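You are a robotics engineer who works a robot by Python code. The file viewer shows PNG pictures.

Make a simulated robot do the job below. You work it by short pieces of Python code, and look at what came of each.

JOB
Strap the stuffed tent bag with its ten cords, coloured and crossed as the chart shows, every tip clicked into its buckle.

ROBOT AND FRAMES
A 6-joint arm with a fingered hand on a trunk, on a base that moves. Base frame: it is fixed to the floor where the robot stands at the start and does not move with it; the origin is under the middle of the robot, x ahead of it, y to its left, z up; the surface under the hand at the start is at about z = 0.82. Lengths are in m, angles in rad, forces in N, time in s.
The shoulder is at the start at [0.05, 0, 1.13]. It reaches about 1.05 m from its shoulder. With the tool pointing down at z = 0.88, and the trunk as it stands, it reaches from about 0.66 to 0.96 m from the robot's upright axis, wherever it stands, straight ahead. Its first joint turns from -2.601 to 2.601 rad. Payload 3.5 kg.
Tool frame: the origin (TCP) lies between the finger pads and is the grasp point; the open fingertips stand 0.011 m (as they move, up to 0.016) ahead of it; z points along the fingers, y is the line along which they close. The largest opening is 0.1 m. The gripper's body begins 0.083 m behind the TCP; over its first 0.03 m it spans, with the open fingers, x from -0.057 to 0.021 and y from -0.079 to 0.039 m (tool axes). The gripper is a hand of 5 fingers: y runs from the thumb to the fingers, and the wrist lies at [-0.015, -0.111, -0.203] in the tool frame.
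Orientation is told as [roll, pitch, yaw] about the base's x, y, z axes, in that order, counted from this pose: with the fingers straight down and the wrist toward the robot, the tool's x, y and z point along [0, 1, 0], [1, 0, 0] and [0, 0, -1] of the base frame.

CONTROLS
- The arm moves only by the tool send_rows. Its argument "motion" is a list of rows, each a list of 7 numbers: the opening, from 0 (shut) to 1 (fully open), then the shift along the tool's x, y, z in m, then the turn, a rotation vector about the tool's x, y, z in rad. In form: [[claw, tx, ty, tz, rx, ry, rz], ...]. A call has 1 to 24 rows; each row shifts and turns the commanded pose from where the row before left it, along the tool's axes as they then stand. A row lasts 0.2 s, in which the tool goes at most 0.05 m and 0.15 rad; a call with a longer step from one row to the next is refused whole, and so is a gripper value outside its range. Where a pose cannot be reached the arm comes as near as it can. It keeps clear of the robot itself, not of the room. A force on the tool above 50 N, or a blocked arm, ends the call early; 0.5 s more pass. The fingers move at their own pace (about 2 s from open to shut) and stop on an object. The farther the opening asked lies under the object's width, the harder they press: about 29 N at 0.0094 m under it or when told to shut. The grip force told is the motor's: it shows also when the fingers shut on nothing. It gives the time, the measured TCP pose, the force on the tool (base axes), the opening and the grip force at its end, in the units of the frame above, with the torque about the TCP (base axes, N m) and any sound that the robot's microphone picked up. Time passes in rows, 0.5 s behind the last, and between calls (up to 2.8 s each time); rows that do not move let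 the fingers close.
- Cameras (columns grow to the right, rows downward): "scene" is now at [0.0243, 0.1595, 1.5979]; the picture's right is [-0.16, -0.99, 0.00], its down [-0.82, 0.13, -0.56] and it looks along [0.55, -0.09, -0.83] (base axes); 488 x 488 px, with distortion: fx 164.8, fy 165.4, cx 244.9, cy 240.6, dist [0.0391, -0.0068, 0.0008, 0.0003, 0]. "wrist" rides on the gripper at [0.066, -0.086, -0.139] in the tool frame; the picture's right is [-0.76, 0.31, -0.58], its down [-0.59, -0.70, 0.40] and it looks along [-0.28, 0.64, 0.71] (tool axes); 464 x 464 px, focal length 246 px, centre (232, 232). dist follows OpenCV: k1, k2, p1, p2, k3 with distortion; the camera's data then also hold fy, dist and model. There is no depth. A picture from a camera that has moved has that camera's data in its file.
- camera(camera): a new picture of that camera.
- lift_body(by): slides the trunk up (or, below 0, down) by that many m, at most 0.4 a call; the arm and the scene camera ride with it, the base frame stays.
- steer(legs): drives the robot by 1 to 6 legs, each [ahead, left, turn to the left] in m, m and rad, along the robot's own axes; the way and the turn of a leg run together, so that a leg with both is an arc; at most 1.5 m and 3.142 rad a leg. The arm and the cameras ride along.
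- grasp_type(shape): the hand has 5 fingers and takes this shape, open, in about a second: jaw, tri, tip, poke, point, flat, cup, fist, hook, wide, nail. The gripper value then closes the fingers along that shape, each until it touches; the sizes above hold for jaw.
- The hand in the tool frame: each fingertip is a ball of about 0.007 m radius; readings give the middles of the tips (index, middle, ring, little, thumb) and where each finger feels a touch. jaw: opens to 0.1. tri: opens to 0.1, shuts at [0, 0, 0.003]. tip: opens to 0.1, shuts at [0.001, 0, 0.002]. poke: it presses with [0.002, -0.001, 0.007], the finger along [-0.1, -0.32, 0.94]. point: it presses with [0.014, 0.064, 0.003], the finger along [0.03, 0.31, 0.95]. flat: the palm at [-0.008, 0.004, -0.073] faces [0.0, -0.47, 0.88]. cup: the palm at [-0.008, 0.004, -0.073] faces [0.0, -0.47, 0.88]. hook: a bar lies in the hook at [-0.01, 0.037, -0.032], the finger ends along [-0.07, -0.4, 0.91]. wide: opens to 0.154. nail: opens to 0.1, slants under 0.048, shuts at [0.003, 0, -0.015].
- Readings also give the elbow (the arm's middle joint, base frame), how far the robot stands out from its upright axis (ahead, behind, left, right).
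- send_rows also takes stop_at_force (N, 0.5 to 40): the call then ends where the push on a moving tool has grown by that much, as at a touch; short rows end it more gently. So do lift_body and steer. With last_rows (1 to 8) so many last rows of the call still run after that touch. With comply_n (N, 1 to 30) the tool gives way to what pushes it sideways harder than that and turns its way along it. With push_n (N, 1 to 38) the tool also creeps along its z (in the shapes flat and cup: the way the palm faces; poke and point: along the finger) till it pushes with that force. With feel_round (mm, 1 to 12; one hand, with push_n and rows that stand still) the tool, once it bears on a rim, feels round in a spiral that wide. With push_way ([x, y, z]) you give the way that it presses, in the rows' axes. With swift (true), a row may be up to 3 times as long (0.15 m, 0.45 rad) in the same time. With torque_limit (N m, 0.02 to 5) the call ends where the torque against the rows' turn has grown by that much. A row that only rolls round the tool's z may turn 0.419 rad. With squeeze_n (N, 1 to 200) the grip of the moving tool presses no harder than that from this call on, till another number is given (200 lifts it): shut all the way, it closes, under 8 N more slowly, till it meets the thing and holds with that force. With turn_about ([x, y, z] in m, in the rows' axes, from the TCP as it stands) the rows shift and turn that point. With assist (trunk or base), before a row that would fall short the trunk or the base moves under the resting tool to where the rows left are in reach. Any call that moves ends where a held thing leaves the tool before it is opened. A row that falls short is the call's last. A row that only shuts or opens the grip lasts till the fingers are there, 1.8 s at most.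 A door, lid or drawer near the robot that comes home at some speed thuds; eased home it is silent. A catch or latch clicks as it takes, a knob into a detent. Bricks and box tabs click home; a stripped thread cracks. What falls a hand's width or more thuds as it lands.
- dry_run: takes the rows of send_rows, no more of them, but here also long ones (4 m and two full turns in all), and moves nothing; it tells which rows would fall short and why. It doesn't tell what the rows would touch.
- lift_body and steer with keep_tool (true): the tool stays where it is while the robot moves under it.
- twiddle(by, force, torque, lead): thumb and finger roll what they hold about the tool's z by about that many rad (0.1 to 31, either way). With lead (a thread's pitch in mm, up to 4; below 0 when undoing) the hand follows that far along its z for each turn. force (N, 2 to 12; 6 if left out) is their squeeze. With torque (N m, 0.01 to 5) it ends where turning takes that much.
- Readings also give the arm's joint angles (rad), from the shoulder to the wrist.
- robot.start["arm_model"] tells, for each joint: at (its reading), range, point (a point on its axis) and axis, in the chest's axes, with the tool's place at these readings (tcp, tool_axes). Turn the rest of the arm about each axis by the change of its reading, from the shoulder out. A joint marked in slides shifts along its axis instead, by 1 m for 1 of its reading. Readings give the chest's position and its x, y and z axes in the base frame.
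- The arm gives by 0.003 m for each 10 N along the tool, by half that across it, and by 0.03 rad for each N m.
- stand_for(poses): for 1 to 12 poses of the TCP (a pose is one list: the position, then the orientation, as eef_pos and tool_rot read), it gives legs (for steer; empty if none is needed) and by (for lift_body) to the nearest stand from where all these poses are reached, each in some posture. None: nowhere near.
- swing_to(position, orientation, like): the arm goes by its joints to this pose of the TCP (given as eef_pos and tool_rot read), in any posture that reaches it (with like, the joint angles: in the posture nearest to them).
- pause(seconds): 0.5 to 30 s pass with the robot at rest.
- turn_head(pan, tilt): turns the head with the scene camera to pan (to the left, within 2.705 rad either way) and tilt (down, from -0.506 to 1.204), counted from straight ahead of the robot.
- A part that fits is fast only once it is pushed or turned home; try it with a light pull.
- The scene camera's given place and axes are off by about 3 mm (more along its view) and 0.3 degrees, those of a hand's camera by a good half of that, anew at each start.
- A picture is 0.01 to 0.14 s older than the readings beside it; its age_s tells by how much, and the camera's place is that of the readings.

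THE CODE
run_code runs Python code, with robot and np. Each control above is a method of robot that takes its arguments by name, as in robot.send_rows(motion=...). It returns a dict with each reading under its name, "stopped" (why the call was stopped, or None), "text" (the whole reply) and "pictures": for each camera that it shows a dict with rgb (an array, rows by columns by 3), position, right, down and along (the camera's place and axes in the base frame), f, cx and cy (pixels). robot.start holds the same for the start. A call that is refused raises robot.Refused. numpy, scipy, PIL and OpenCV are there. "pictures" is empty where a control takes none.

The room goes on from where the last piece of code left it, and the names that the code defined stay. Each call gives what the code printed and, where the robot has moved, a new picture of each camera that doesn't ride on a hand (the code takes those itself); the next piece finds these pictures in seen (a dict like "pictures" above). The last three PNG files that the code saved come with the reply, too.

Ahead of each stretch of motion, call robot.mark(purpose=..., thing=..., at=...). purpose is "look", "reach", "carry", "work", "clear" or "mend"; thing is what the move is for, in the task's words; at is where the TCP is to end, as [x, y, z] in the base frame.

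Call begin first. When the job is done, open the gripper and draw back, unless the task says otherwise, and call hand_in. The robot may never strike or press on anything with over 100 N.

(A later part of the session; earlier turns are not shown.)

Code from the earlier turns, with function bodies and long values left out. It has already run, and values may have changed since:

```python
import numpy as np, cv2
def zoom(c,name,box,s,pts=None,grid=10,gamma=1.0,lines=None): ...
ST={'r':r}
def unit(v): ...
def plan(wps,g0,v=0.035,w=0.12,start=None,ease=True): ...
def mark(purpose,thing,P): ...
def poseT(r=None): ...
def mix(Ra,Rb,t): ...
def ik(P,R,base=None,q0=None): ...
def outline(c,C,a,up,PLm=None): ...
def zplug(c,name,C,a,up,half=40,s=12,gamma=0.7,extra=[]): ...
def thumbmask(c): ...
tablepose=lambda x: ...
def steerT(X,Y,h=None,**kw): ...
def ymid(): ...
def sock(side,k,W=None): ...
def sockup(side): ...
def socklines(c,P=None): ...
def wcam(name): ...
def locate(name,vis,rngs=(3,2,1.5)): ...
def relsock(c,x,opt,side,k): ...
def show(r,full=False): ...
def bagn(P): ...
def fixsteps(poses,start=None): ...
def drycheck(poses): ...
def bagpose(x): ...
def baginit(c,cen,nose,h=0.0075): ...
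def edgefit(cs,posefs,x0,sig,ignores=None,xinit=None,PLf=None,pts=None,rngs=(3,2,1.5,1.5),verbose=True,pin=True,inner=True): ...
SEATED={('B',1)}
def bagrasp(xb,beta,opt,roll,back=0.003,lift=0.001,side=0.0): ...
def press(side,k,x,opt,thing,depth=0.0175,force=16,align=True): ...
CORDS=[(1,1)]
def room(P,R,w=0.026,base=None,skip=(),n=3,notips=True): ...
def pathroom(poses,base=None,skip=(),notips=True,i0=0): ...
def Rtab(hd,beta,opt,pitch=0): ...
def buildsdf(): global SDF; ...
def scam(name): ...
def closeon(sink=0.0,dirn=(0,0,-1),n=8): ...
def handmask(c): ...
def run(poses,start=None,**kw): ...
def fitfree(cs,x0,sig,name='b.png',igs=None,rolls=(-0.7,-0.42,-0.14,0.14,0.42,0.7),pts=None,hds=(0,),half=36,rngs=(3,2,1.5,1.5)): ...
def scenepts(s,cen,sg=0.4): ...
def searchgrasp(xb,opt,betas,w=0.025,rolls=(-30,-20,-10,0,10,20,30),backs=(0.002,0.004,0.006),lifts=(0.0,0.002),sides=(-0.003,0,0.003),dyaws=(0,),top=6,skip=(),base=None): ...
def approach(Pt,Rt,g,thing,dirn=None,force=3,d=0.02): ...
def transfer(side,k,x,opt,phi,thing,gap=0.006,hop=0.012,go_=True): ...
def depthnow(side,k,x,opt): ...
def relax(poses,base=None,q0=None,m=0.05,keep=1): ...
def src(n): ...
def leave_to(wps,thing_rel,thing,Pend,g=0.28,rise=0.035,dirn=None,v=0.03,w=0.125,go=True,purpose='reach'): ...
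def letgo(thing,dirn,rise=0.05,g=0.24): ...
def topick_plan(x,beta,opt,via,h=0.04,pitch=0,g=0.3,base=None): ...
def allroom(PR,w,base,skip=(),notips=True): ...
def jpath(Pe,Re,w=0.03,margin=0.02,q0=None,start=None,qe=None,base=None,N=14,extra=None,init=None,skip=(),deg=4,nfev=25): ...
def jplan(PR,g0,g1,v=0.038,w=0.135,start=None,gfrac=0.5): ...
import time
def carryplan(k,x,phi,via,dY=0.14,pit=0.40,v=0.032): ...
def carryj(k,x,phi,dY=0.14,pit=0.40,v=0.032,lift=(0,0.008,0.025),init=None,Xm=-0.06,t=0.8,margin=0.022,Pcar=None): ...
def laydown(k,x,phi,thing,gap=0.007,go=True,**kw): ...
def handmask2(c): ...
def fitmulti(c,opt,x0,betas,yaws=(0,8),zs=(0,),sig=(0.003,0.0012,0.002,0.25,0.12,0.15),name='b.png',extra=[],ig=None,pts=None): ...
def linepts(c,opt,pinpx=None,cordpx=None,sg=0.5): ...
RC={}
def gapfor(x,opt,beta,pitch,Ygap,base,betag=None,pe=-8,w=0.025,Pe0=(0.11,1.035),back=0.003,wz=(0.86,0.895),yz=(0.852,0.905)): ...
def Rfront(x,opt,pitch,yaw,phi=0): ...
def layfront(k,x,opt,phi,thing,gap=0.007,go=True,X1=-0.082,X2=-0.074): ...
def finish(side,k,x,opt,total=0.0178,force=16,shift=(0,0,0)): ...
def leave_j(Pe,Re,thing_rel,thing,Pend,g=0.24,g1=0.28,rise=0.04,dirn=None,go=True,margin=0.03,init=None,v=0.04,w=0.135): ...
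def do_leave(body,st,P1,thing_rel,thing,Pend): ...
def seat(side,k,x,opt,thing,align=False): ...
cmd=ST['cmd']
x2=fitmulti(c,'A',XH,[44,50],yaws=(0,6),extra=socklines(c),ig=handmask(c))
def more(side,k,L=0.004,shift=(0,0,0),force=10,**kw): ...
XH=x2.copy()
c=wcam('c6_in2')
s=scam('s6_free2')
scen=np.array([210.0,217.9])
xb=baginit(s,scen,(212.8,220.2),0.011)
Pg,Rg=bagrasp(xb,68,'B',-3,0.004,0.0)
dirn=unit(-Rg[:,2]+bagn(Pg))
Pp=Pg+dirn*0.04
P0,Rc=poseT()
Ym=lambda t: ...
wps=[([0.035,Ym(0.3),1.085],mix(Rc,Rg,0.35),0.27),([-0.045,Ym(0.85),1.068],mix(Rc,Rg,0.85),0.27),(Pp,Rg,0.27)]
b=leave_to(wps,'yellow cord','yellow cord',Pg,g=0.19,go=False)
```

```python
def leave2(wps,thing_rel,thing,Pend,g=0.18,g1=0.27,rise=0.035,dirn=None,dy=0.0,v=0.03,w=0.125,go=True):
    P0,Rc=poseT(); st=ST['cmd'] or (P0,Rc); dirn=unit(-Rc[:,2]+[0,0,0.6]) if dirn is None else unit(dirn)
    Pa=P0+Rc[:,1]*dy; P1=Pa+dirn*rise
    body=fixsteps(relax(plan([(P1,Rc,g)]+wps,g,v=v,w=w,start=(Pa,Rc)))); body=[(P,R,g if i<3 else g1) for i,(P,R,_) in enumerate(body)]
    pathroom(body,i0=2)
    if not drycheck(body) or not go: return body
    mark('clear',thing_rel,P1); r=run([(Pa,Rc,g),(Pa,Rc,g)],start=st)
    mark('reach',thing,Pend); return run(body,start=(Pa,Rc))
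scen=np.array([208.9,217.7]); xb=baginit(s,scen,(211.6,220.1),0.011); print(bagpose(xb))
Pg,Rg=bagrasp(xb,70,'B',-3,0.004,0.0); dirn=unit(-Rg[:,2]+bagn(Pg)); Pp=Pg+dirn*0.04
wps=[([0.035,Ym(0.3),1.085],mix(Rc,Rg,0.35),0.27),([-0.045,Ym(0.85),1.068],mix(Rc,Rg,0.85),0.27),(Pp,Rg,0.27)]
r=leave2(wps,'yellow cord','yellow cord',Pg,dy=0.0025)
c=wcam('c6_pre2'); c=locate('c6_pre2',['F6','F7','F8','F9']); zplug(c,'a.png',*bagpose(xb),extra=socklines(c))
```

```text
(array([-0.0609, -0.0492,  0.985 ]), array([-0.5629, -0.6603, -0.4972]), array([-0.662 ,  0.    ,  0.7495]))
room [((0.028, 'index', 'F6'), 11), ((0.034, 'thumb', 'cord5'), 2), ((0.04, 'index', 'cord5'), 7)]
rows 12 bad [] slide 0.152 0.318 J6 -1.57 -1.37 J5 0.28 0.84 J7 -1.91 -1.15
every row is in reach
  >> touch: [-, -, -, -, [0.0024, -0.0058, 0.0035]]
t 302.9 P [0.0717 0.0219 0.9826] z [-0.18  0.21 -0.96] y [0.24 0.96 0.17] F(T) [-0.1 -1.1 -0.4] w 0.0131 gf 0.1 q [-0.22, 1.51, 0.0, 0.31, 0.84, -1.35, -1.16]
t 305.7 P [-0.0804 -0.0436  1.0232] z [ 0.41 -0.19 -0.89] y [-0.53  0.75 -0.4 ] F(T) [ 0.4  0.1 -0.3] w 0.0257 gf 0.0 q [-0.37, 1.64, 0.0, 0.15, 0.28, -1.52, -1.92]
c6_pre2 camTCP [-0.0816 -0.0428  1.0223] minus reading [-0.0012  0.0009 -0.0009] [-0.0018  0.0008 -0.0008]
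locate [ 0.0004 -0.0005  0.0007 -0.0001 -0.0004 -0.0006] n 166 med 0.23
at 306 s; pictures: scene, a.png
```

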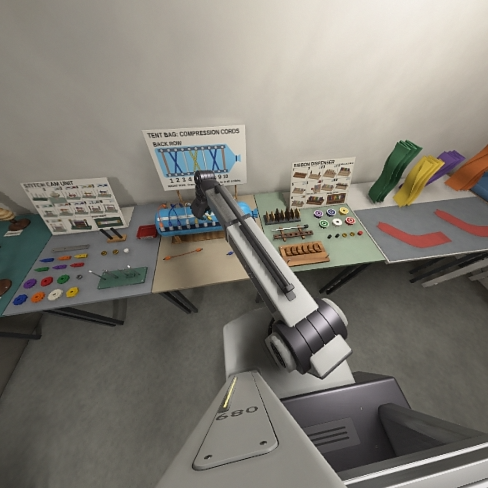

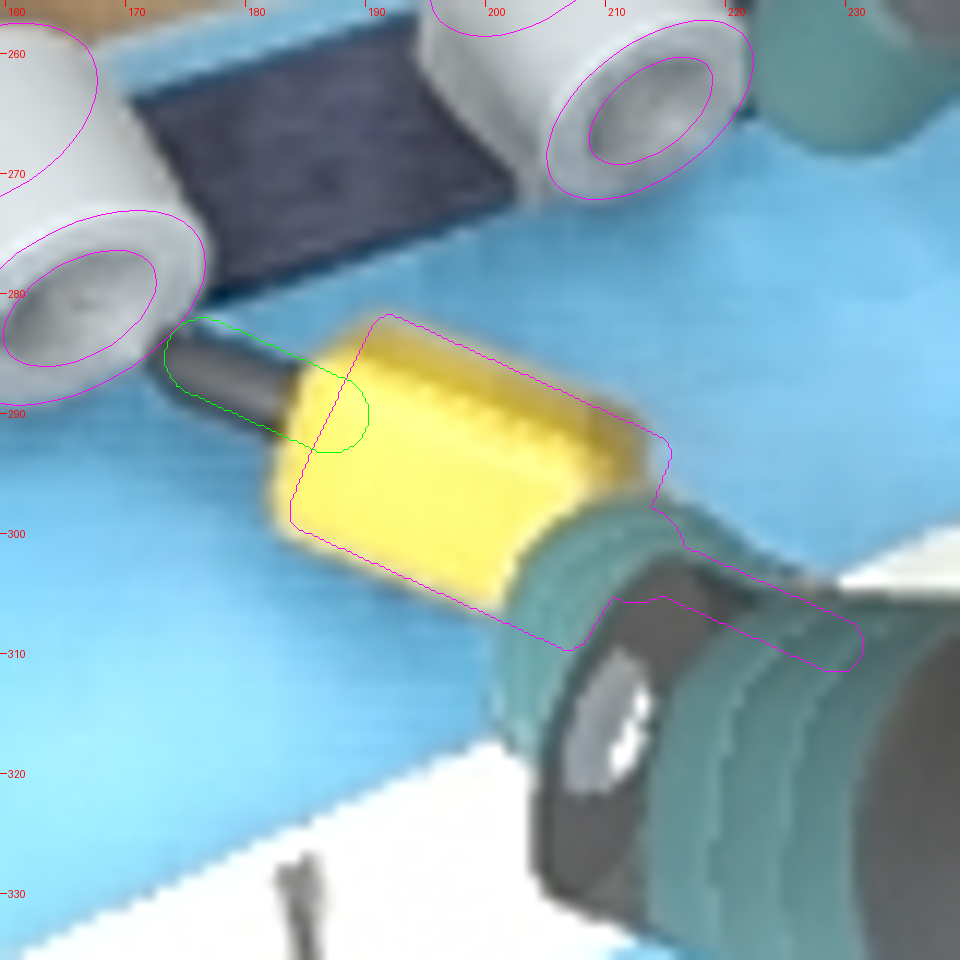

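```python
x0=xb.copy(); x0[2]=0.0105
xb=fitfree(c,x0,[0.1,0.01,0.002,0.3,0.2,1.5],pts=scenepts(s,scen,0.7))
out=searchgrasp(xb,'B',[66,72],w=0.026,rolls=(-12,-6,0,6,12),backs=(0.003,0.004,0.005),lifts=(-0.001,0,0.001),sides=(-0.002,0,0.002),dyaws=(0,-6),top=6)
```

```text
-20.1 [-0.0513  0.0144] [ -41.5 -140.3   -9.5   38.6]
   -20.1 [-0.0513  0.0144] [ -41.5 -140.4   -9.7   38.6]
   -20.0 [-0.0513  0.0144] [ -41.5 -140.3   -9.6   38.7]
   -19.8 [-0.0513  0.0144] [ -41.5 -140.2   -9.4   38.6]
efit [-0.7239 -0.0513  0.0144 -2.4486 -0.1659  0.6746] +- [0.0062 0.0005 0.0015 0.0195 0.0368 0.0254] cost 8.3 n 71
C [-0.0632 -0.0513  0.9875] a [-0.4592 -0.63   -0.6263] up [-0.8834  0.3982  0.2472] deg [ -41.5 -140.3   -9.5   38.7] h 0.0144
(np.float64(0.67), 66, 0, 6, 33, 0.003, -0.001, 0, 0.0023, 'index', 'bag') [-0.39  1.58  0.    0.13  0.19 -1.29 -1.88]
(np.float64(0.67), 72, 0, 6, 33, 0.003, -0.001, 0, 0.0022, 'index', 'bag') [-0.38  1.57  0.    0.11  0.23 -1.21 -1.97]
(np.float64(0.49), 66, -6, 6, 33, 0.003, -0.001, 0, 0.0021, 'index', 'bag') [-0.38  1.58  0.    0.12  0.24 -1.25 -1.82]
(np.float64(0.49), 72, -6, 6, 33, 0.003, -0.001, 0, 0.002, 'index', 'bag') [-0.37  1.57  0.    0.1   0.27 -1.16 -1.91]
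(np.float64(0.47), 66, 0, 6, 33, 0.003, -0.001, -0.002, 0.0023, 'index', 'bag') [-0.39  1.58  0.    0.13  0.19 -1.3  -1.88]
(np.float64(0.47), 66, 0, 6, 33, 0.003, -0.001, 0.002, 0.0022, 'index', 'bag') [-0.39  1.58  0.    0.13  0.19 -1.29 -1.88]
at 306 s; pictures: b.png
```

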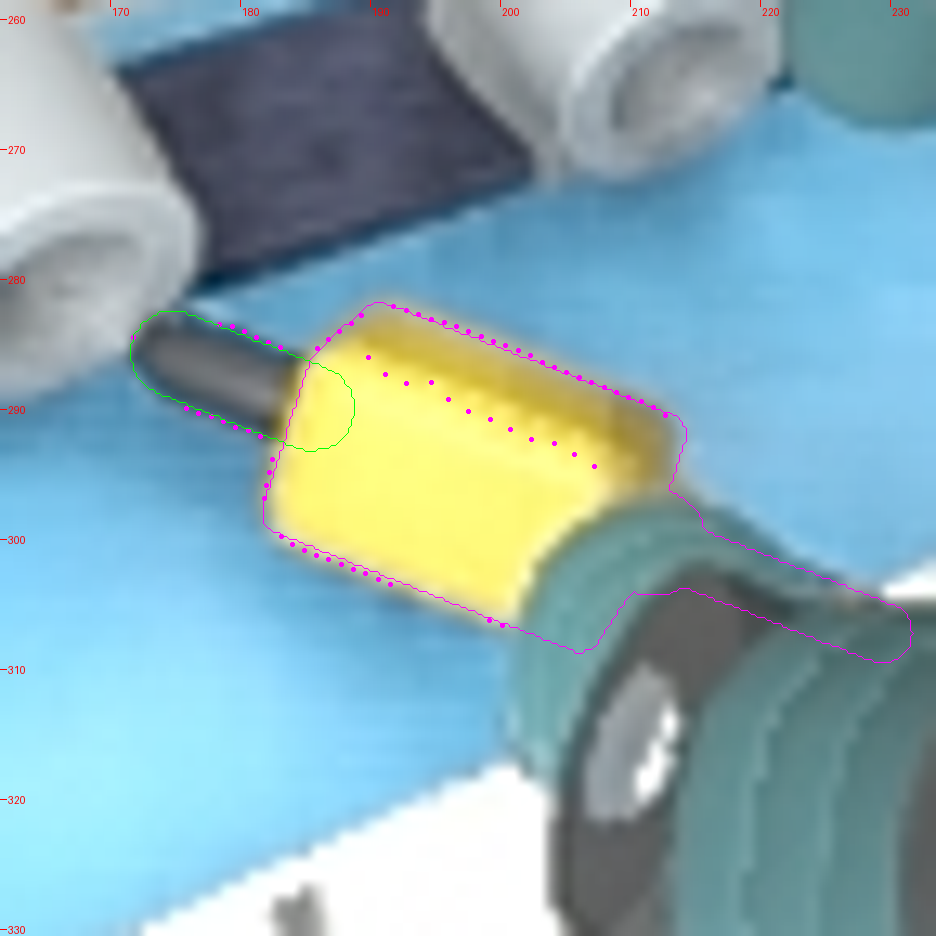

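```python
x0=xb.copy(); x0[2]=0.0108
xb=fitfree(c,x0,[0.1,0.01,0.0005,0.3,0.2,1.5],pts=scenepts(s,scen,0.7),rolls=(0.6,0.7),name=None)
out=searchgrasp(xb,'B',[66],w=0.026,rolls=(0,4),backs=(0.004,),lifts=(0,),sides=(0,),dyaws=(-3,),top=2)
Pt,Rt=out[0][-2:]; c0=c
r=approach(Pt,Rt,0.26,'yellow cord')
c=wcam('c6_at'); c=locate('c6_at',['F6','F7','F8']); 
x1=fitfree([c0,c],xb,[0.1,0.01,0.004,0.3,0.3,1.5],name='a.png',rolls=(0.5,0.7))
P,R=poseT(); Cl=R.T@(bagpose(x1)[0]-P); al=R.T@bagpose(x1)[1]; print('plug in tool',Cl,al)
```

```text
-18.8 [-0.0502  0.0112] [ -42.3 -139.7   -8.    36.8]
   -18.7 [-0.0502  0.0112] [ -42.3 -139.8   -8.1   36.7]
efit [-0.738  -0.0502  0.0112 -2.4393 -0.1407  0.6411] +- [0.0025 0.0002 0.0005 0.0221 0.0404 0.0245] cost 9.3 n 70
C [-0.062  -0.0502  0.9843] a [-0.4648 -0.6396 -0.6123] up [-0.8832  0.3839  0.2694] deg [ -42.3 -139.8   -8.1   36.7] h 0.0112
(np.float64(-0.18), 66, -3, 0, 37, 0.004, 0, 0, 0.0021, 'index', 'bag') [-0.36  1.58  0.    0.14  0.29 -1.34 -1.93]
(np.float64(-1.3), 66, -3, 4, 33, 0.004, 0, 0, 0.0007, 'index', 'bag') [-0.38  1.58  0.    0.13  0.23 -1.3  -1.87]
[(0.011, 'index', 'F6'), (0.008, 'index', 'F6'), (0.006, 'index', 'F6'), (0.005, 'index', 'F6'), (0.002, 'index', 'bag')]
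rows 8 bad [] slide 0.13 0.145 J6 -1.48 -1.34 J5 0.28 0.29 J7 -1.93 -1.91
every row is in reach
t 307.8 P [-0.0625 -0.0449  0.99  ] z [ 0.48 -0.17 -0.86] y [-0.45  0.8  -0.4 ] F(T) [-0.4  0.   0.2] w 0.0257 gf 0.1 q [-0.35, 1.58, 0.0, 0.14, 0.3, -1.35, -1.92]
[[0.0002, 0.02, 0.0039], [-0.0086, -0.0121, -0.0324], [-0.0232, -0.0164, -0.0407], [-0.0329, -0.0158, -0.0489], [0.0006, -0.0211, 0.0027]]
c6_at camTCP [-0.063  -0.0454  0.9889] minus reading [-0.0005 -0.0006 -0.0011] [ 0.0002  0.0006 -0.0009]
locate [ 0.0007 -0.0003 -0.     -0.0002 -0.0004 -0.0004] n 60 med 0.22
   -44.4 [-0.0499  0.0099] [ -42.6 -139.9   -7.3   25.7]
   -41.1 [-0.0511  0.0131] [ -42.  -141.2  -11.1   36.4]
efit [-0.7432 -0.0499  0.0099 -2.4425 -0.1297  0.446 ] +- [0.0022 0.0003 0.0006 0.0186 0.0346 0.0191] cost 14.1 n 147
C [-0.0615 -0.0499  0.9831] a [-0.4714 -0.6381 -0.6088] up [-0.8754  0.2551  0.4105] deg [ -42.6 -139.9   -7.4   25.6] h 0.0099
plug in tool [ 0.0036 -0.0012  0.0061] [ 0.9128 -0.0549  0.4047]
at 308 s; pictures: scene, a.png
```

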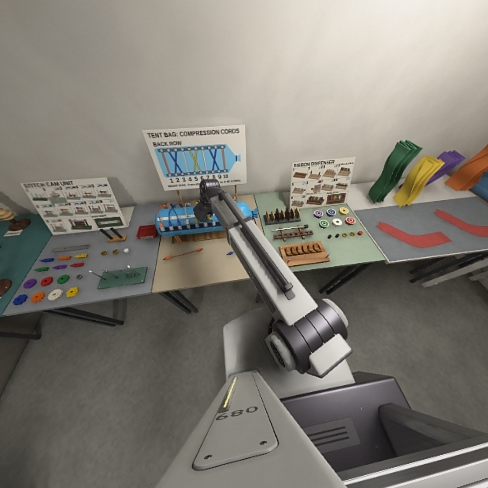

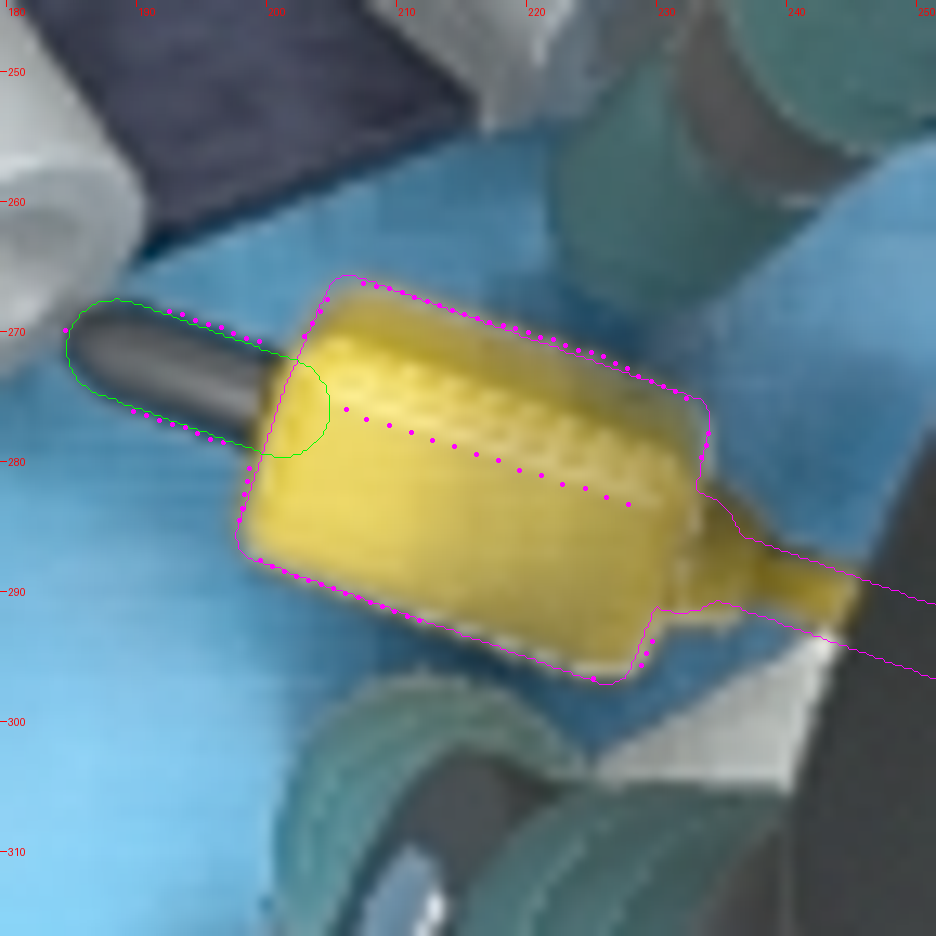

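```python
r=closeon(0.0012,R[:,2],n=7)
c=wcam('c6_held2')
XH=fitmulti(c,'B',[0.0036,ymid(),0.005,np.radians(66),0,0],[62,70],yaws=(0,6),name='a.png'); XH[5]=0
assert r['finger_force']>7 and r['gripper_width']>0.005
r=transfer('F',6,XH,'B',-3,'yellow cord')
c=wcam('c6_F'); c=locate('c6_F',['F6','F7','F8'])
x2=fitmulti(c,'B',XH,[62,70],yaws=(0,6),extra=socklines(c)); relsock(c,x2,'B','F',6)
```

```text
>> mean force: [0.81, 0.13, 0.71]
  >> touch: [[0.0018, 0.0067, 0.0021], -, -, -, [0.0009, -0.007, 0.0016]]
t 310.1 P [-0.0619 -0.0445  0.9897] z [ 0.48 -0.17 -0.86] y [-0.45  0.8  -0.41] F(T) [0.7 0.3 1.4] w 0.0188 gf 19.9 q [-0.35, 1.58, 0.0, 0.14, 0.3, -1.35, -1.92]
[[0.002, 0.011, 0.0026], [-0.0071, -0.0163, -0.0488], [-0.0231, -0.0197, -0.0547], [-0.0318, -0.017, -0.0627], [0.0017, -0.0118, 0.0018]]
c6_held2 camTCP [-0.0626 -0.0444  0.9889] minus reading [-0.0007  0.0001 -0.0008] [ 0.0005  0.0005 -0.0006]
   -12.5 [ 0.0045 -0.0012  0.006 ] [71.   6.5 -2.1] nose [ 0.0265 -0.0038  0.0136]
   -12.4 [ 0.0045 -0.0012  0.006 ] [71.2  6.7 -2.1] nose [ 0.0266 -0.0039  0.0135]
   -10.3 [ 0.0046 -0.0015  0.0057] [70.8  5.9  0.4] nose [ 0.0266 -0.0039  0.0134]
   -5.9 [0.0038 0.0006 0.0075] [ 57.9 -10.    9.6] nose [0.0232 0.0047 0.0201]
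efit [ 0.0046 -0.0018  0.0056  1.2222  0.0849  0.0421] +- [0.0004 0.0006 0.001  0.0623 0.0382 0.0431] cost 7.0 n 45
[(0.0068, 'bag'), (0.0107, 'bag'), (0.0126, 'bag'), (0.014, 'bag'), (0.0148, 'bag'), (0.0151, 'bag'), (0.0126, 'F6'), (0.0117, 'F6'), (0.0111, 'F6'), (0.006, 'F6')]
room [((0.006, 'index', 'bag'), 0), ((0.01, 'thumb', 'bag'), 9), ((0.011, 'index', 'bag'), 1)]
rows 10 bad [] slide 0.058 0.137 J6 -1.33 -0.81 J5 0.32 0.74 J7 -1.9 -1.76
every row is in reach
  >> touch: [[0.0022, 0.0086, 0.0027], -, -, -, [0.002, -0.0054, 0.0019]]
t 312.5 P [-0.0626 -0.0246  1.0023] z [ 0.58  0.08 -0.81] y [0.   0.99 0.1 ] F(T) [-0.7  0.4 -1. ] w 0.0169 gf 20.2 q [-0.3, 1.49, 0.0, 0.06, 0.74, -0.81, -1.78]
c6_F camTCP [-0.0609 -0.0247  1.0029] minus reading [ 0.0018 -0.0001  0.0006] [ 0.0012  0.0008 -0.0007]
locate [-0.0005  0.0004 -0.0005  0.0004  0.0004 -0.    ] n 72 med 0.25
   -4.7 [ 0.0058 -0.0013  0.0047] [60.6 -1.2  5.9] nose [ 0.0262 -0.0008  0.0163]
   -2.2 [ 0.0054 -0.002   0.006 ] [64.2  1.9  0.7] nose [ 0.0265 -0.0028  0.0162]
   -2.1 [ 0.0055 -0.002   0.006 ] [72.9  7.  -0.3] nose [ 0.0278 -0.0048  0.0129]
   -0.6 [ 0.0061 -0.0001  0.0019] [48.9  0.5  0.5] nose [ 0.0239 -0.0003  0.0173]
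efit [ 0.0059 -0.0015  0.0047  1.0859 -0.0184  0.1475] +- [0.0005 0.0009 0.0013 0.0966 0.048  0.0591] cost 1.7 n 16
nose: depth -0.0049 radial -0.0015 lateral(Y) 0.0015; axis err radial -7.6 lateral 6.4 deg
at 313 s; pictures: scene, a.png, b.png
```

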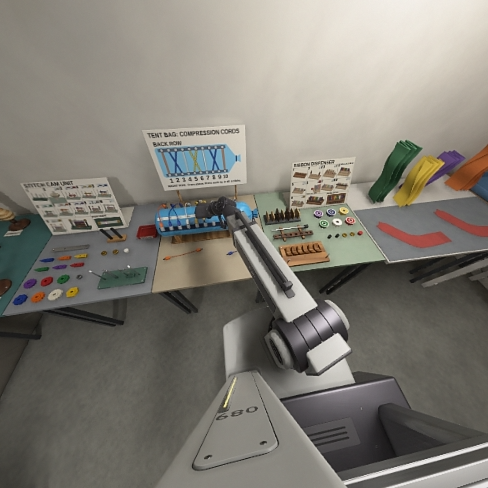

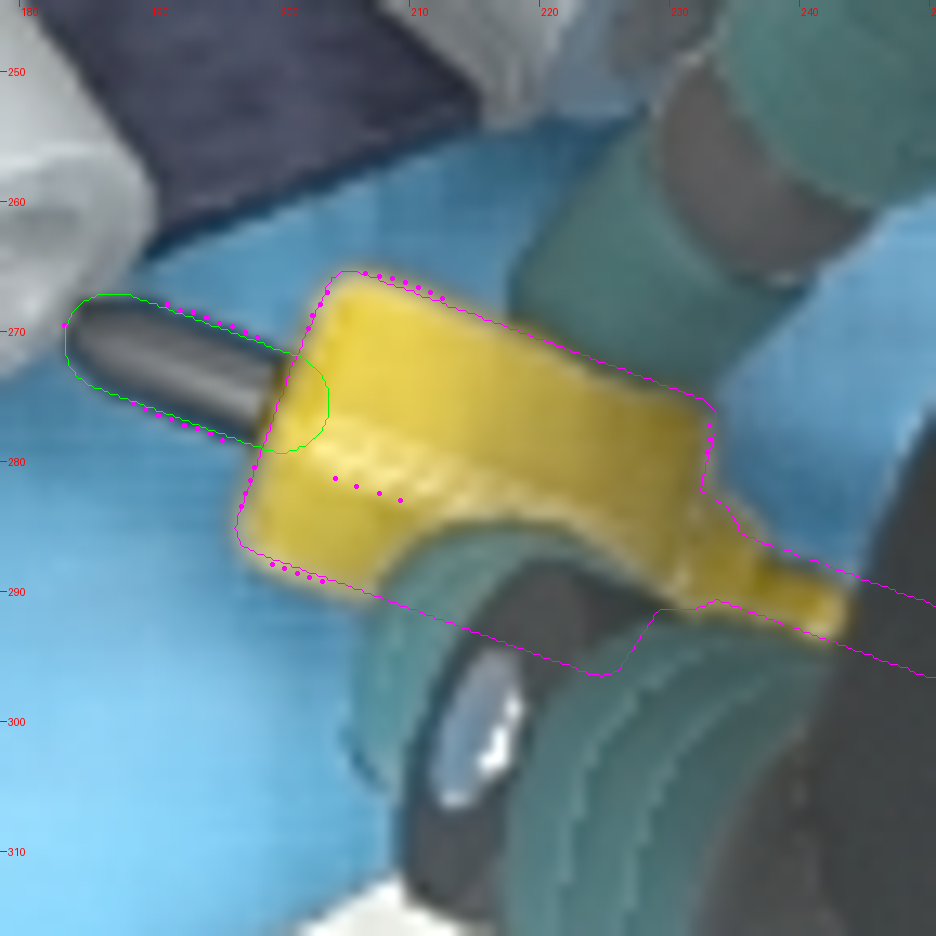

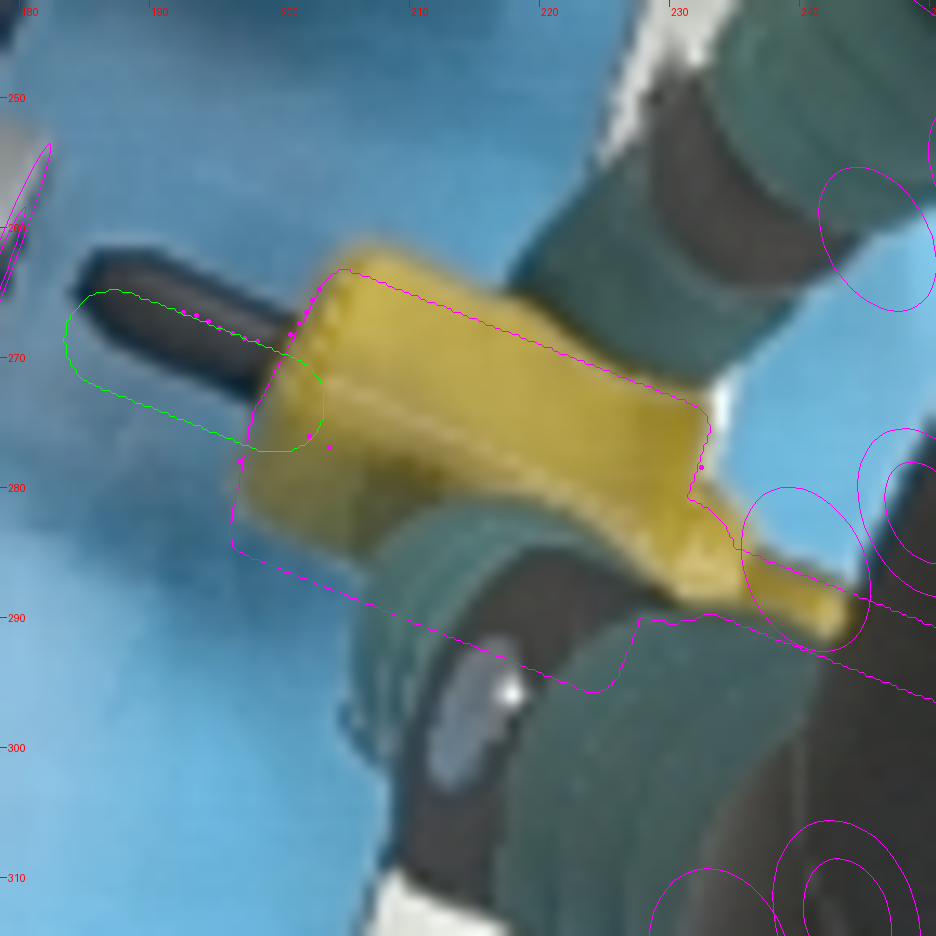

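```python
x2=fitmulti(c,'B',[0.005,ymid(),0.006,np.radians(73),np.radians(3),0],[68,76],yaws=(0,6),extra=socklines(c),sig=(0.003,0.0007,0.002,0.25,0.12,0.15)); relsock(c,x2,'B','F',6)
```

```text
-14.1 [0.0056 0.0014 0.006 ] [75.8  4.6 -3.4] nose [ 0.0283 -0.0005  0.0118]
   -13.8 [0.0056 0.0014 0.0061] [75.9  4.6 -2.7] nose [ 0.0283 -0.0005  0.0118]
   -13.8 [0.0055 0.0014 0.0061] [75.8  4.5 -2.4] nose [ 0.0282 -0.0005  0.0119]
   -13.8 [0.0055 0.0014 0.0061] [75.8  4.5 -2.4] nose [ 0.0282 -0.0005  0.0119]
efit [ 0.0056  0.0014  0.0061  1.325   0.0813 -0.0505] +- [0.0003 0.0006 0.0009 0.0496 0.0313 0.0711] cost 0.6 n 36
nose: depth -0.0047 radial 0.0027 lateral(Y) 0.0019; axis err radial 5.6 lateral 0.0 deg
at 313 s; pictures: b.png
```

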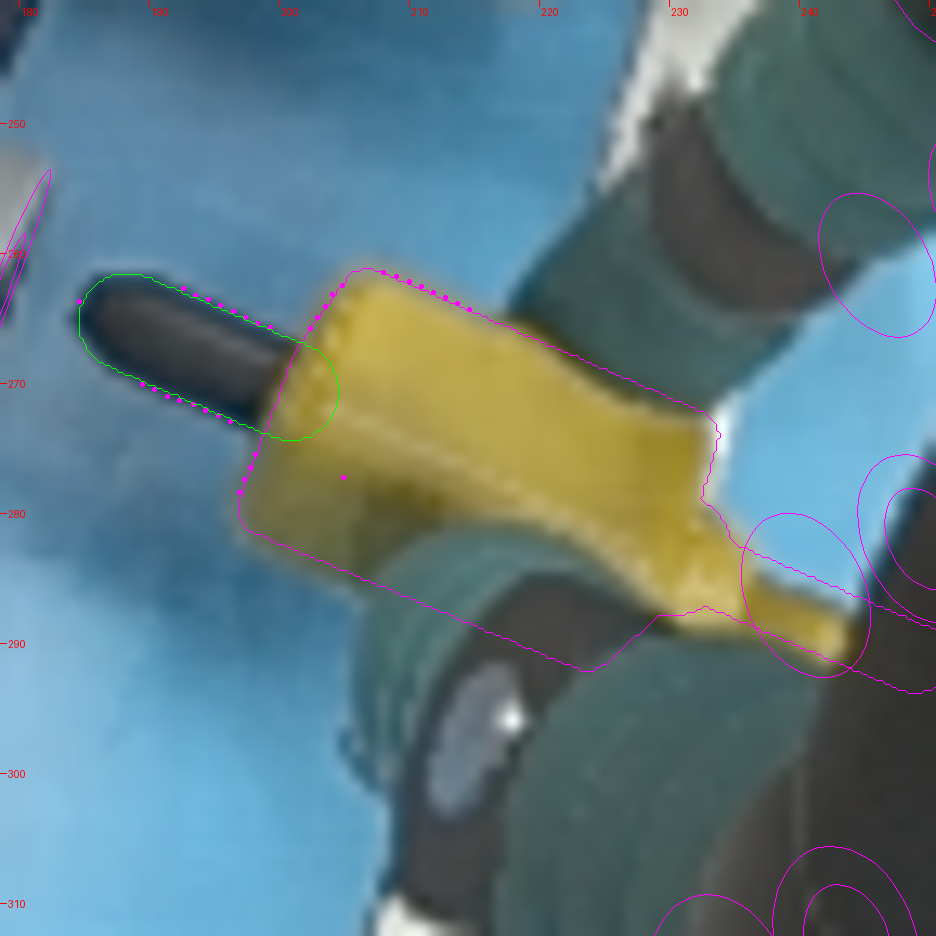

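```python
XH=x2.copy()
r=press('F',6,XH,'B','yellow cord',depth=0.018,align=True); print(depthnow('F',6,XH,'B'))
if 'snap' in str(r.get('heard')): SEATED.add(('F',6))
c=wcam('c6_Fin'); zoom(c,'a.png',(0,0,464,464),2)
```

```text
rows 14 bad [] slide 0.032 0.051 J6 -0.78 -0.69 J5 0.76 0.82 J7 -1.92 -1.81
  >> touch: [[0.0007, 0.0087, 0.002], -, -, -, [-0.0001, -0.0055, 0.0019]]
  >> heard: snap
t 315.5 P [-0.0722 -0.0255  0.988 ] z [ 0.66  0.08 -0.75] y [-0.   1.   0.1] F(T) [4.1 2.1 9.9] w 0.0171 gf 20.2 q [-0.31, 1.44, 0.0, 0.03, 0.81, -0.68, -1.91]
0.012951034818140533
c6_Fin camTCP [-0.0727 -0.026   0.9874] minus reading [-0.0006 -0.0005 -0.0006] [ 0.0013  0.002  -0.0004]
at 316 s; pictures: scene, a.png
```

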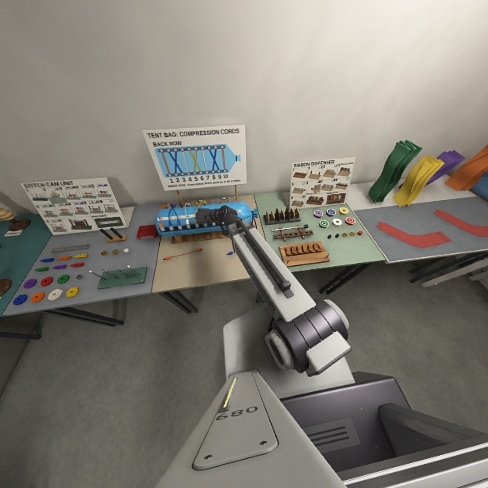

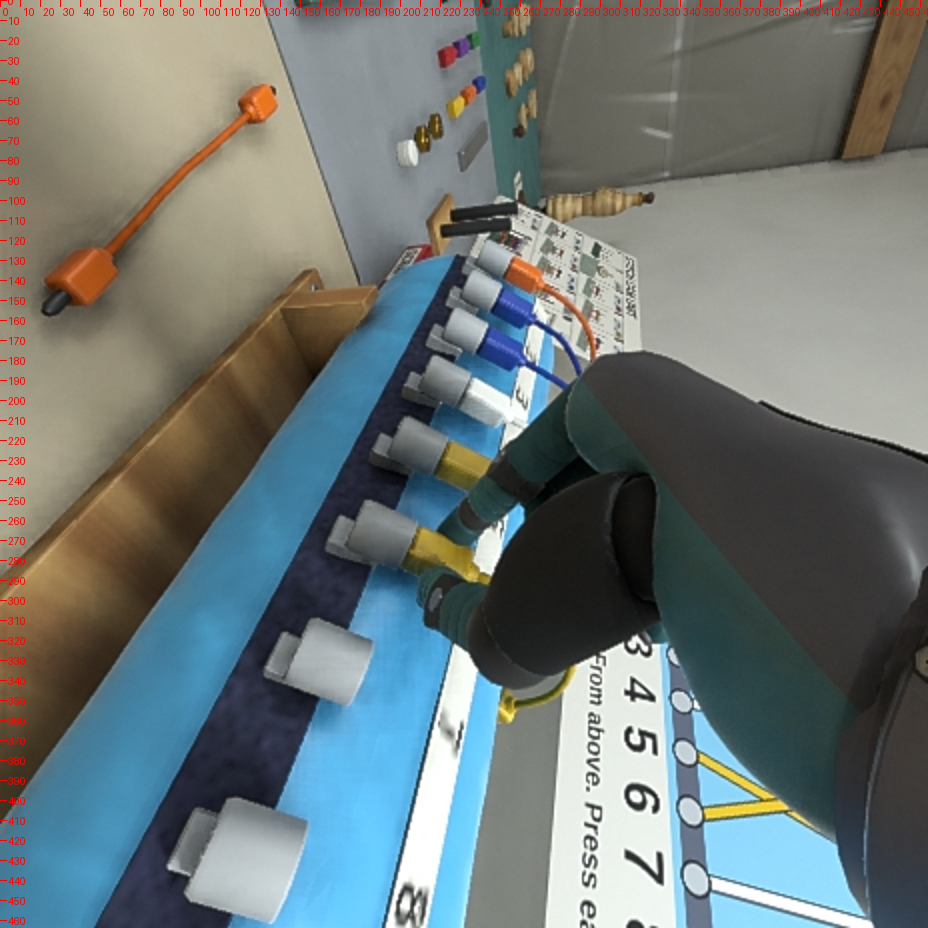

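```python
CORDS.append((6,5)); print(len(SEATED))
FP=np.array([0.0138,0.0618,-0.0037]); nb=(-0.70,-0.345,0.01,1.208)
def pointpose(F,p,beta=90,dyaw=0):
    R=Rtab(-1.5708+np.radians(dyaw),beta,'A',p); return np.array(F)-R@FP,R
for X in (0.280,0.265,0.25,0.235,0.225):
    best=[]
    for beta in (84,90,96):
        for p in np.arange(-16,6,1.0):
            P,R=pointpose([X,-0.126,0.829],p,beta); ro=room(P,R,0.012,nb,n=3); best.append((ro[0][0],beta,p,P.round(3),ro,ik(P,R,nb,[-0.2,1.3,0,0.3,0,-0.7,0.1])[0][3].round(3)))
    best.sort(key=lambda t:-t[0])
    for b_ in best[:3]: print(X,b_)
print(robot.start.get('fingertips'))
```

```text
12
0.28 (0.008, 84, np.float64(2.0), array([ 0.218, -0.14 ,  0.825]), [(0.008, 'j6', 'B8'), (0.009, 'camera', 'B7'), (0.01, 'wrist', 'chart')], np.float64(0.32))
0.28 (0.008, 90, np.float64(1.0), array([ 0.218, -0.14 ,  0.824]), [(0.008, 'wrist', 'chart'), (0.01, 'wrist', 'B9'), (0.011, 'camera', 'B7')], np.float64(0.318))
0.28 (0.008, 96, np.float64(0.0), array([ 0.218, -0.139,  0.824]), [(0.008, 'wrist', 'chart'), (0.011, 'forearm', 'bag'), (0.012, 'wrist', 'B9')], np.float64(0.317))
0.265 (0.008, 90, np.float64(-2.0), array([ 0.203, -0.14 ,  0.827]), [(0.008, 'camera', 'B7'), (0.008, 'wrist', 'chart'), (0.01, 'wrist', 'B9')], np.float64(0.312))
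0.265 (0.008, 96, np.float64(-2.0), array([ 0.203, -0.139,  0.826]), [(0.008, 'wrist', 'B9'), (0.011, 'wrist', 'chart'), (0.014, 'camera', 'B7')], np.float64(0.308))
0.265 (0.007, 84, np.float64(-2.0), array([ 0.203, -0.14 ,  0.829]), [(0.007, 'camera', 'B7'), (0.007, 'wrist', 'chart'), (0.014, 'wrist', 'B8')], np.float64(0.317))
0.25 (0.009, 96, np.float64(-6.0), array([ 0.188, -0.139,  0.83 ]), [(0.009, 'wrist', 'B9'), (0.009, 'wrist', 'chart'), (0.016, 'palm', 'post')], np.float64(0.305))
0.25 (0.007, 90, np.float64(-6.0), array([ 0.188, -0.14 ,  0.832]), [(0.007, 'wrist', 'chart'), (0.01, 'camera', 'B7'), (0.012, 'wrist', 'B9')], np.float64(0.309))
0.25 (0.006, 84, np.float64(-6.0), array([ 0.188, -0.14 ,  0.833]), [(0.006, 'wrist', 'chart'), (0.008, 'camera', 'B7'), (0.017, 'wrist', 'B9')], np.float64(0.314))
0.235 (0.009, 90, np.float64(-9.0), array([ 0.173, -0.14 ,  0.835]), [(0.009, 'camera', 'B7'), (0.01, 'wrist', 'B9'), (0.011, 'wrist', 'chart')], np.float64(0.304))
0.235 (0.009, 96, np.float64(-10.0), array([ 0.173, -0.139,  0.835]), [(0.009, 'wrist', 'chart'), (0.011, 'wrist', 'B9'), (0.017, 'palm', 'post')], np.float64(0.303))
0.235 (0.008, 90, np.float64(-10.0), array([ 0.173, -0.14 ,  0.836]), [(0.008, 'wrist', 'chart'), (0.013, 'camera', 'B7'), (0.013, 'wrist', 'B9')], np.float64(0.307))
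0.225 (0.011, 90, np.float64(-12.0), array([ 0.164, -0.14 ,  0.838]), [(0.011, 'wrist', 'chart'), (0.011, 'wrist', 'B9'), (0.013, 'camera', 'B7')], np.float64(0.305))
0.225 (0.01, 84, np.float64(-12.0), array([ 0.164, -0.14 ,  0.84 ]), [(0.01, 'camera', 'B7'), (0.01, 'wrist', 'chart'), (0.016, 'wrist', 'B9')], np.float64(0.31))
0.225 (0.009, 96, np.float64(-13.0), array([ 0.164, -0.139,  0.838]), [(0.009, 'wrist', 'chart'), (0.012, 'wrist', 'B9'), (0.017, 'palm', 'post')], np.float64(0.303))
[[0.0059, 0.055, -0.0002], [-0.0113, 0.0561, 0.0037], [-0.0291, 0.0573, -0.0002], [-0.0436, 0.0529, -0.0204], [0.0001, -0.0576, 0.0034]]
at 316 s; pictures: none, as the robot has not moved
```

```python
r=letgo('yellow cord',[0.02,0,1],0.07,0.24)
mark('reach','white cord',np.array([0.218,-0.14,0.825])); r=steerT(-0.702,-0.345)
t0=time.time(); buildsdf(); print(time.time()-t0)
xh=np.array([0.203,-0.143,-1.5708])
GW=gapfor(xh,'A',91,-1,-0.138,None,w=0.012)
```

```text
room [((0.004, 'index', 'plugF6'), 0), ((0.019, 'index', 'cord6'), 1), ((0.035, 'index', 'cord6'), 2)]
rows 4 bad [] slide 0.029 0.031 J6 -0.78 -0.7 J5 0.7 0.79 J7 -1.88 -1.77
t 318.7 P [-0.0714 -0.0232  1.0576] z [ 0.66  0.07 -0.75] y [-0.   1.   0.1] F(T) [-0.4  0.2 -0.4] w 0.0228 gf 0.0 q [-0.31, 1.57, 0.0, 0.03, 0.7, -0.78, -1.77]
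t 319.6 P [-0.0473 -0.0541  1.0575] z [ 0.66  0.07 -0.75] y [-0.   1.   0.1] F(T) [-1.3  0.2 -0.5] w 0.0227 gf 0.1 q [-0.31, 1.57, 0.0, 0.03, 0.7, -0.78, -1.77]
base (np.float64(-0.6974863594056878), np.float64(-0.34687473018800274), 0.015000000000000013, 1.2073)
48.58573651313782
[ 0.203 -0.14   0.833] -2.0 0.12 [(0.006, 'wrist', 'chart'), (0.012, 'camera', 'B7')]
[ 0.2   -0.14   0.843] -0.5 0.12 [(0.009, 'wrist', 'chart'), (0.011, 'camera', 'B7')]
[ 0.193 -0.14   0.853] 0.0 0.12 [(0.01, 'wrist', 'B9'), (0.01, 'wrist', 'chart')]
[ 0.186 -0.14   0.863] 0.0 0.12 [(0.012, 'wrist', 'chart'), (0.013, 'wrist', 'B9')]
[ 0.179 -0.139  0.873] 0.5 0.12 [(0.012, 'wrist', 'B9'), (0.015, 'wrist', 'chart')]
[ 0.171 -0.139  0.883] 2.0 0.12 [(0.012, 'wrist', 'B9'), (0.014, 'palm', 'chart')]
[ 0.165 -0.139  0.893] 4.5 0.12 [(0.01, 'wrist', 'B9'), (0.011, 'palm', 'chart')]
[ 0.15  -0.138  0.903] 8.0 0.12 [(0.009, 'palm', 'chart'), (0.009, 'wrist', 'B9')]
[ 0.147 -0.138  0.914] 11.5 0.12 [(0.008, 'thumb4', 'B9'), (0.008, 'knuckle', 'chart')]
[ 0.145 -0.138  0.924] 13.0 0.12 [(0.004, 'knuckle', 'chart'), (0.005, 'thumb4', 'B9')]
[ 0.14  -0.138  0.934] 12.0 0.12 [(0.005, 'knuckle', 'chart'), (0.006, 'thumb4', 'B9')]
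[ 0.136 -0.138  0.944] 10.0 0.12 [(0.008, 'thumb3', 'B8'), (0.009, 'knuckle', 'chart')]
[ 0.129 -0.138  0.954] 8.0 0.12 [(0.008, 'index4', 'chart'), (0.009, 'thumb3', 'B8')]
[ 0.124 -0.138  0.964] 6.0 0.12 [(0.011, 'thumb2', 'B8'), (0.011, 'thumb3', 'B8')]
[ 0.122 -0.138  0.974] 4.0 0.12 [(0.014, 'index3', 'chart'), (0.014, 'index4', 'chart')]
[ 0.12  -0.138  0.984] 2.0 0.12 [(0.014, 'index3', 'chart'), (0.017, 'index4', 'chart')]
[ 0.118 -0.138  0.995] 0.0 0.12 [(0.017, 'index3', 'chart'), (0.02, 'index4', 'chart')]
[ 0.116 -0.138  1.005] -2.0 0.12 [(0.021, 'index3', 'chart'), (0.023, 'index4', 'chart')]
[ 0.114 -0.138  1.015] -4.0 0.12 [(0.024, 'index3', 'chart'), (0.025, 'index4', 'chart')]
[ 0.112 -0.138  1.025] -6.0 0.12 [(0.028, 'index3', 'chart'), (0.028, 'index4', 'chart')]
[ 0.11  -0.138  1.035] -8.0 0.12 [(0.031, 'index4', 'chart'), (0.031, 'index3', 'chart')]
at 320 s; pictures: scene
```

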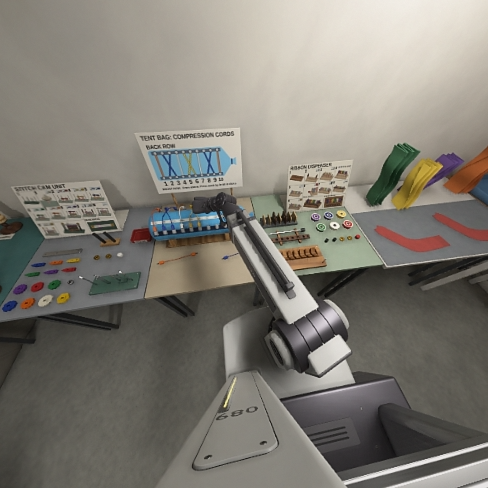

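```python
Pe,Re,ge=GW[-1]; PR=jpath(Pe+[-0.004,0,0.012],Re,w=0.02,margin=0.03)
poses=[(P,R,0.11) for P,R,g in jplan(PR,0.11,0.11)]; pathroom(poses)
if drycheck(poses):
    mark('reach','white cord',GW[2][0]); r=run(poses)
    c=wcam('c7_entry'); c=locate('c7_entry',['B7','B8','B9','B10']); zoom(c,'a.png',(0,0,464,464),2,lines=socklines(c)+outline(c,*tablepose(RC['wR']))); print(poseT()[0])
```

```text
room [((0.038, 'index4', 'chart'), 13), ((0.039, 'index', 'cord6'), 0), ((0.041, 'thumb', 'bag'), 4)]
rows 14 bad [] slide 0.029 0.22 J6 -1.16 -0.72 J5 -0.13 0.65 J7 -1.66 0.3
every row is in reach
t 322.8 P [ 0.108  -0.1404  1.0471] z [-0.14  0.02 -0.99] y [ 0.99 -0.   -0.14] F(T) [ 0.3 -0.5  0.1] w 0.0101 gf 0.1 q [-0.25, 1.65, 0.0, 0.22, -0.12, -1.16, 0.3]
c7_entry camTCP [ 0.11   -0.1397  1.0479] minus reading [0.0019 0.0007 0.0008] [-0.0003 -0.0001  0.0002]
locate [-0.0003 -0.0005  0.     -0.0005  0.0002 -0.0002] n 227 med 0.27
[ 0.1096 -0.1403  1.0479]
at 323 s; pictures: scene, a.png
```

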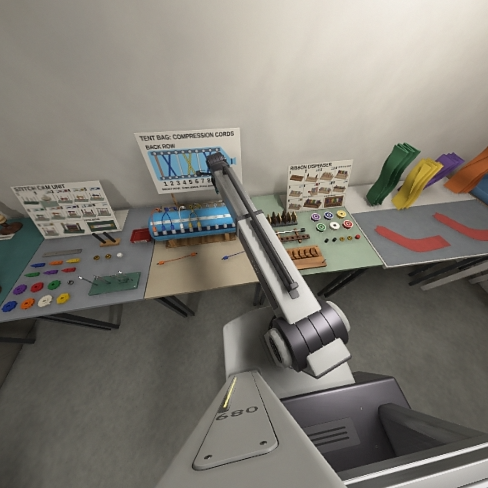

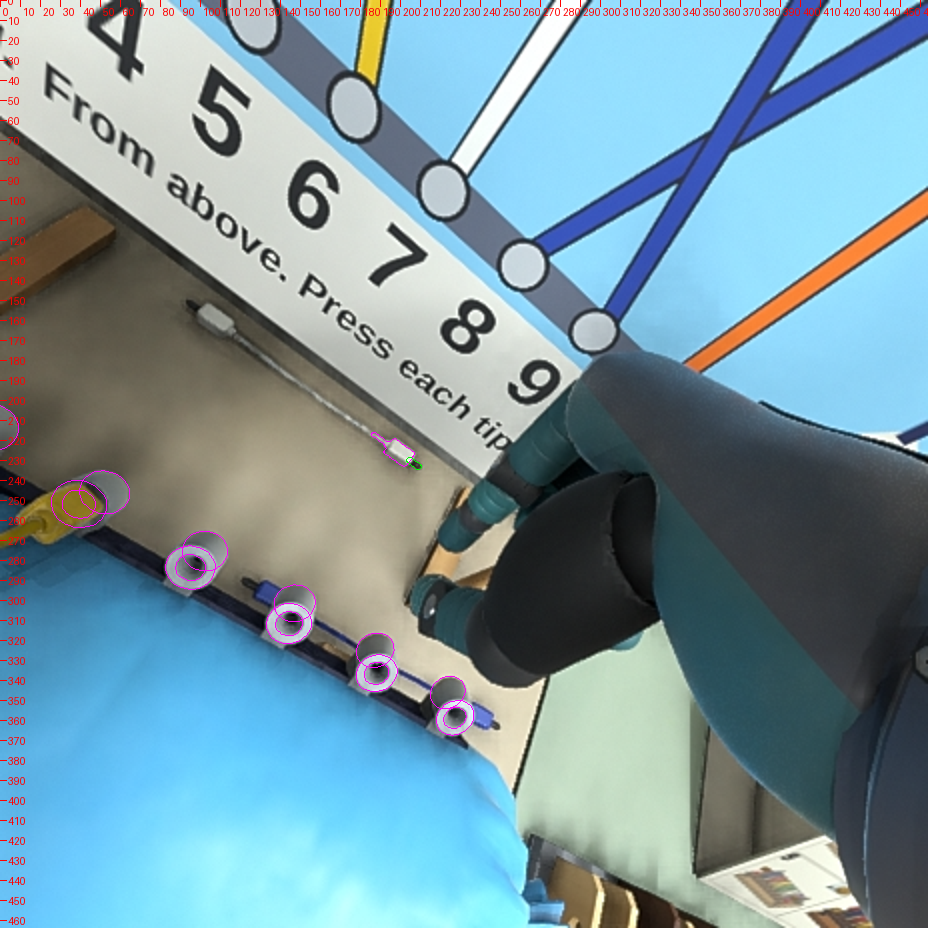

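```python
poses=[(P,R,0.11) for P,R,g in GW[::-1][:-2]]; assert drycheck(poses)
mark('reach','white cord',GW[2][0]); r=run(poses,stop_at_force=3)
assert not r['stopped']
c=wcam('c7_hover'); xt=edgefit(c,tablepose,RC['wR'],[.003,.003,.05],thumbmask(c))
cam0=ST['cam']; cmd0=ST['cmd']
r=robot.grasp_type(shape='point'); show(r); print(r['fingertips']); ST['g']=1.0
c=wcam('c7_point'); zoom(c,'a.png',(0,0,464,464),2,lines=outline(c,*tablepose(xt)))
```

```text
rows 19 bad [] slide 0.189 0.288 J6 -1.14 -0.58 J5 -0.38 -0.13 J7 0.31 0.52
every row is in reach
t 332.1 P [ 0.1919 -0.1402  0.851 ] z [ 0.    0.01 -1.  ] y [1. 0. 0.] F(T) [ 0.9  0.1 -0.8] w 0.0101 gf 0.1 q [-0.24, 1.37, 0.0, 0.29, -0.21, -0.74, 0.36]
c7_hover camTCP [ 0.1929 -0.1399  0.8506] minus reading [ 0.001   0.0003 -0.0004] [ 0.001   0.0001 -0.0004]
efit [ 0.2626 -0.1442 -1.612 ] +- [0.0001 0.0003 0.0217] cost 9.4 n 44
t 333.7 P [ 0.1923 -0.1407  0.8519] z [ 0.    0.01 -1.  ] y [1. 0. 0.] F(T) [-0.3  0.3  0.5] w 0.0001 gf 0.0 q [-0.24, 1.37, 0.0, 0.29, -0.21, -0.74, 0.36]
[[0.0137, 0.0634, -0.0039], [-0.01, -0.0195, -0.041], [-0.0241, -0.0211, -0.0457], [-0.0355, -0.0164, -0.0457], [0.0191, 0.0307, -0.0224]]
c7_point camTCP [ 0.1921 -0.1414  0.8505] minus reading [-0.0002 -0.0007 -0.0014] [ 0.0027 -0.0006 -0.0004]
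at 334 s; pictures: scene, a.png
```

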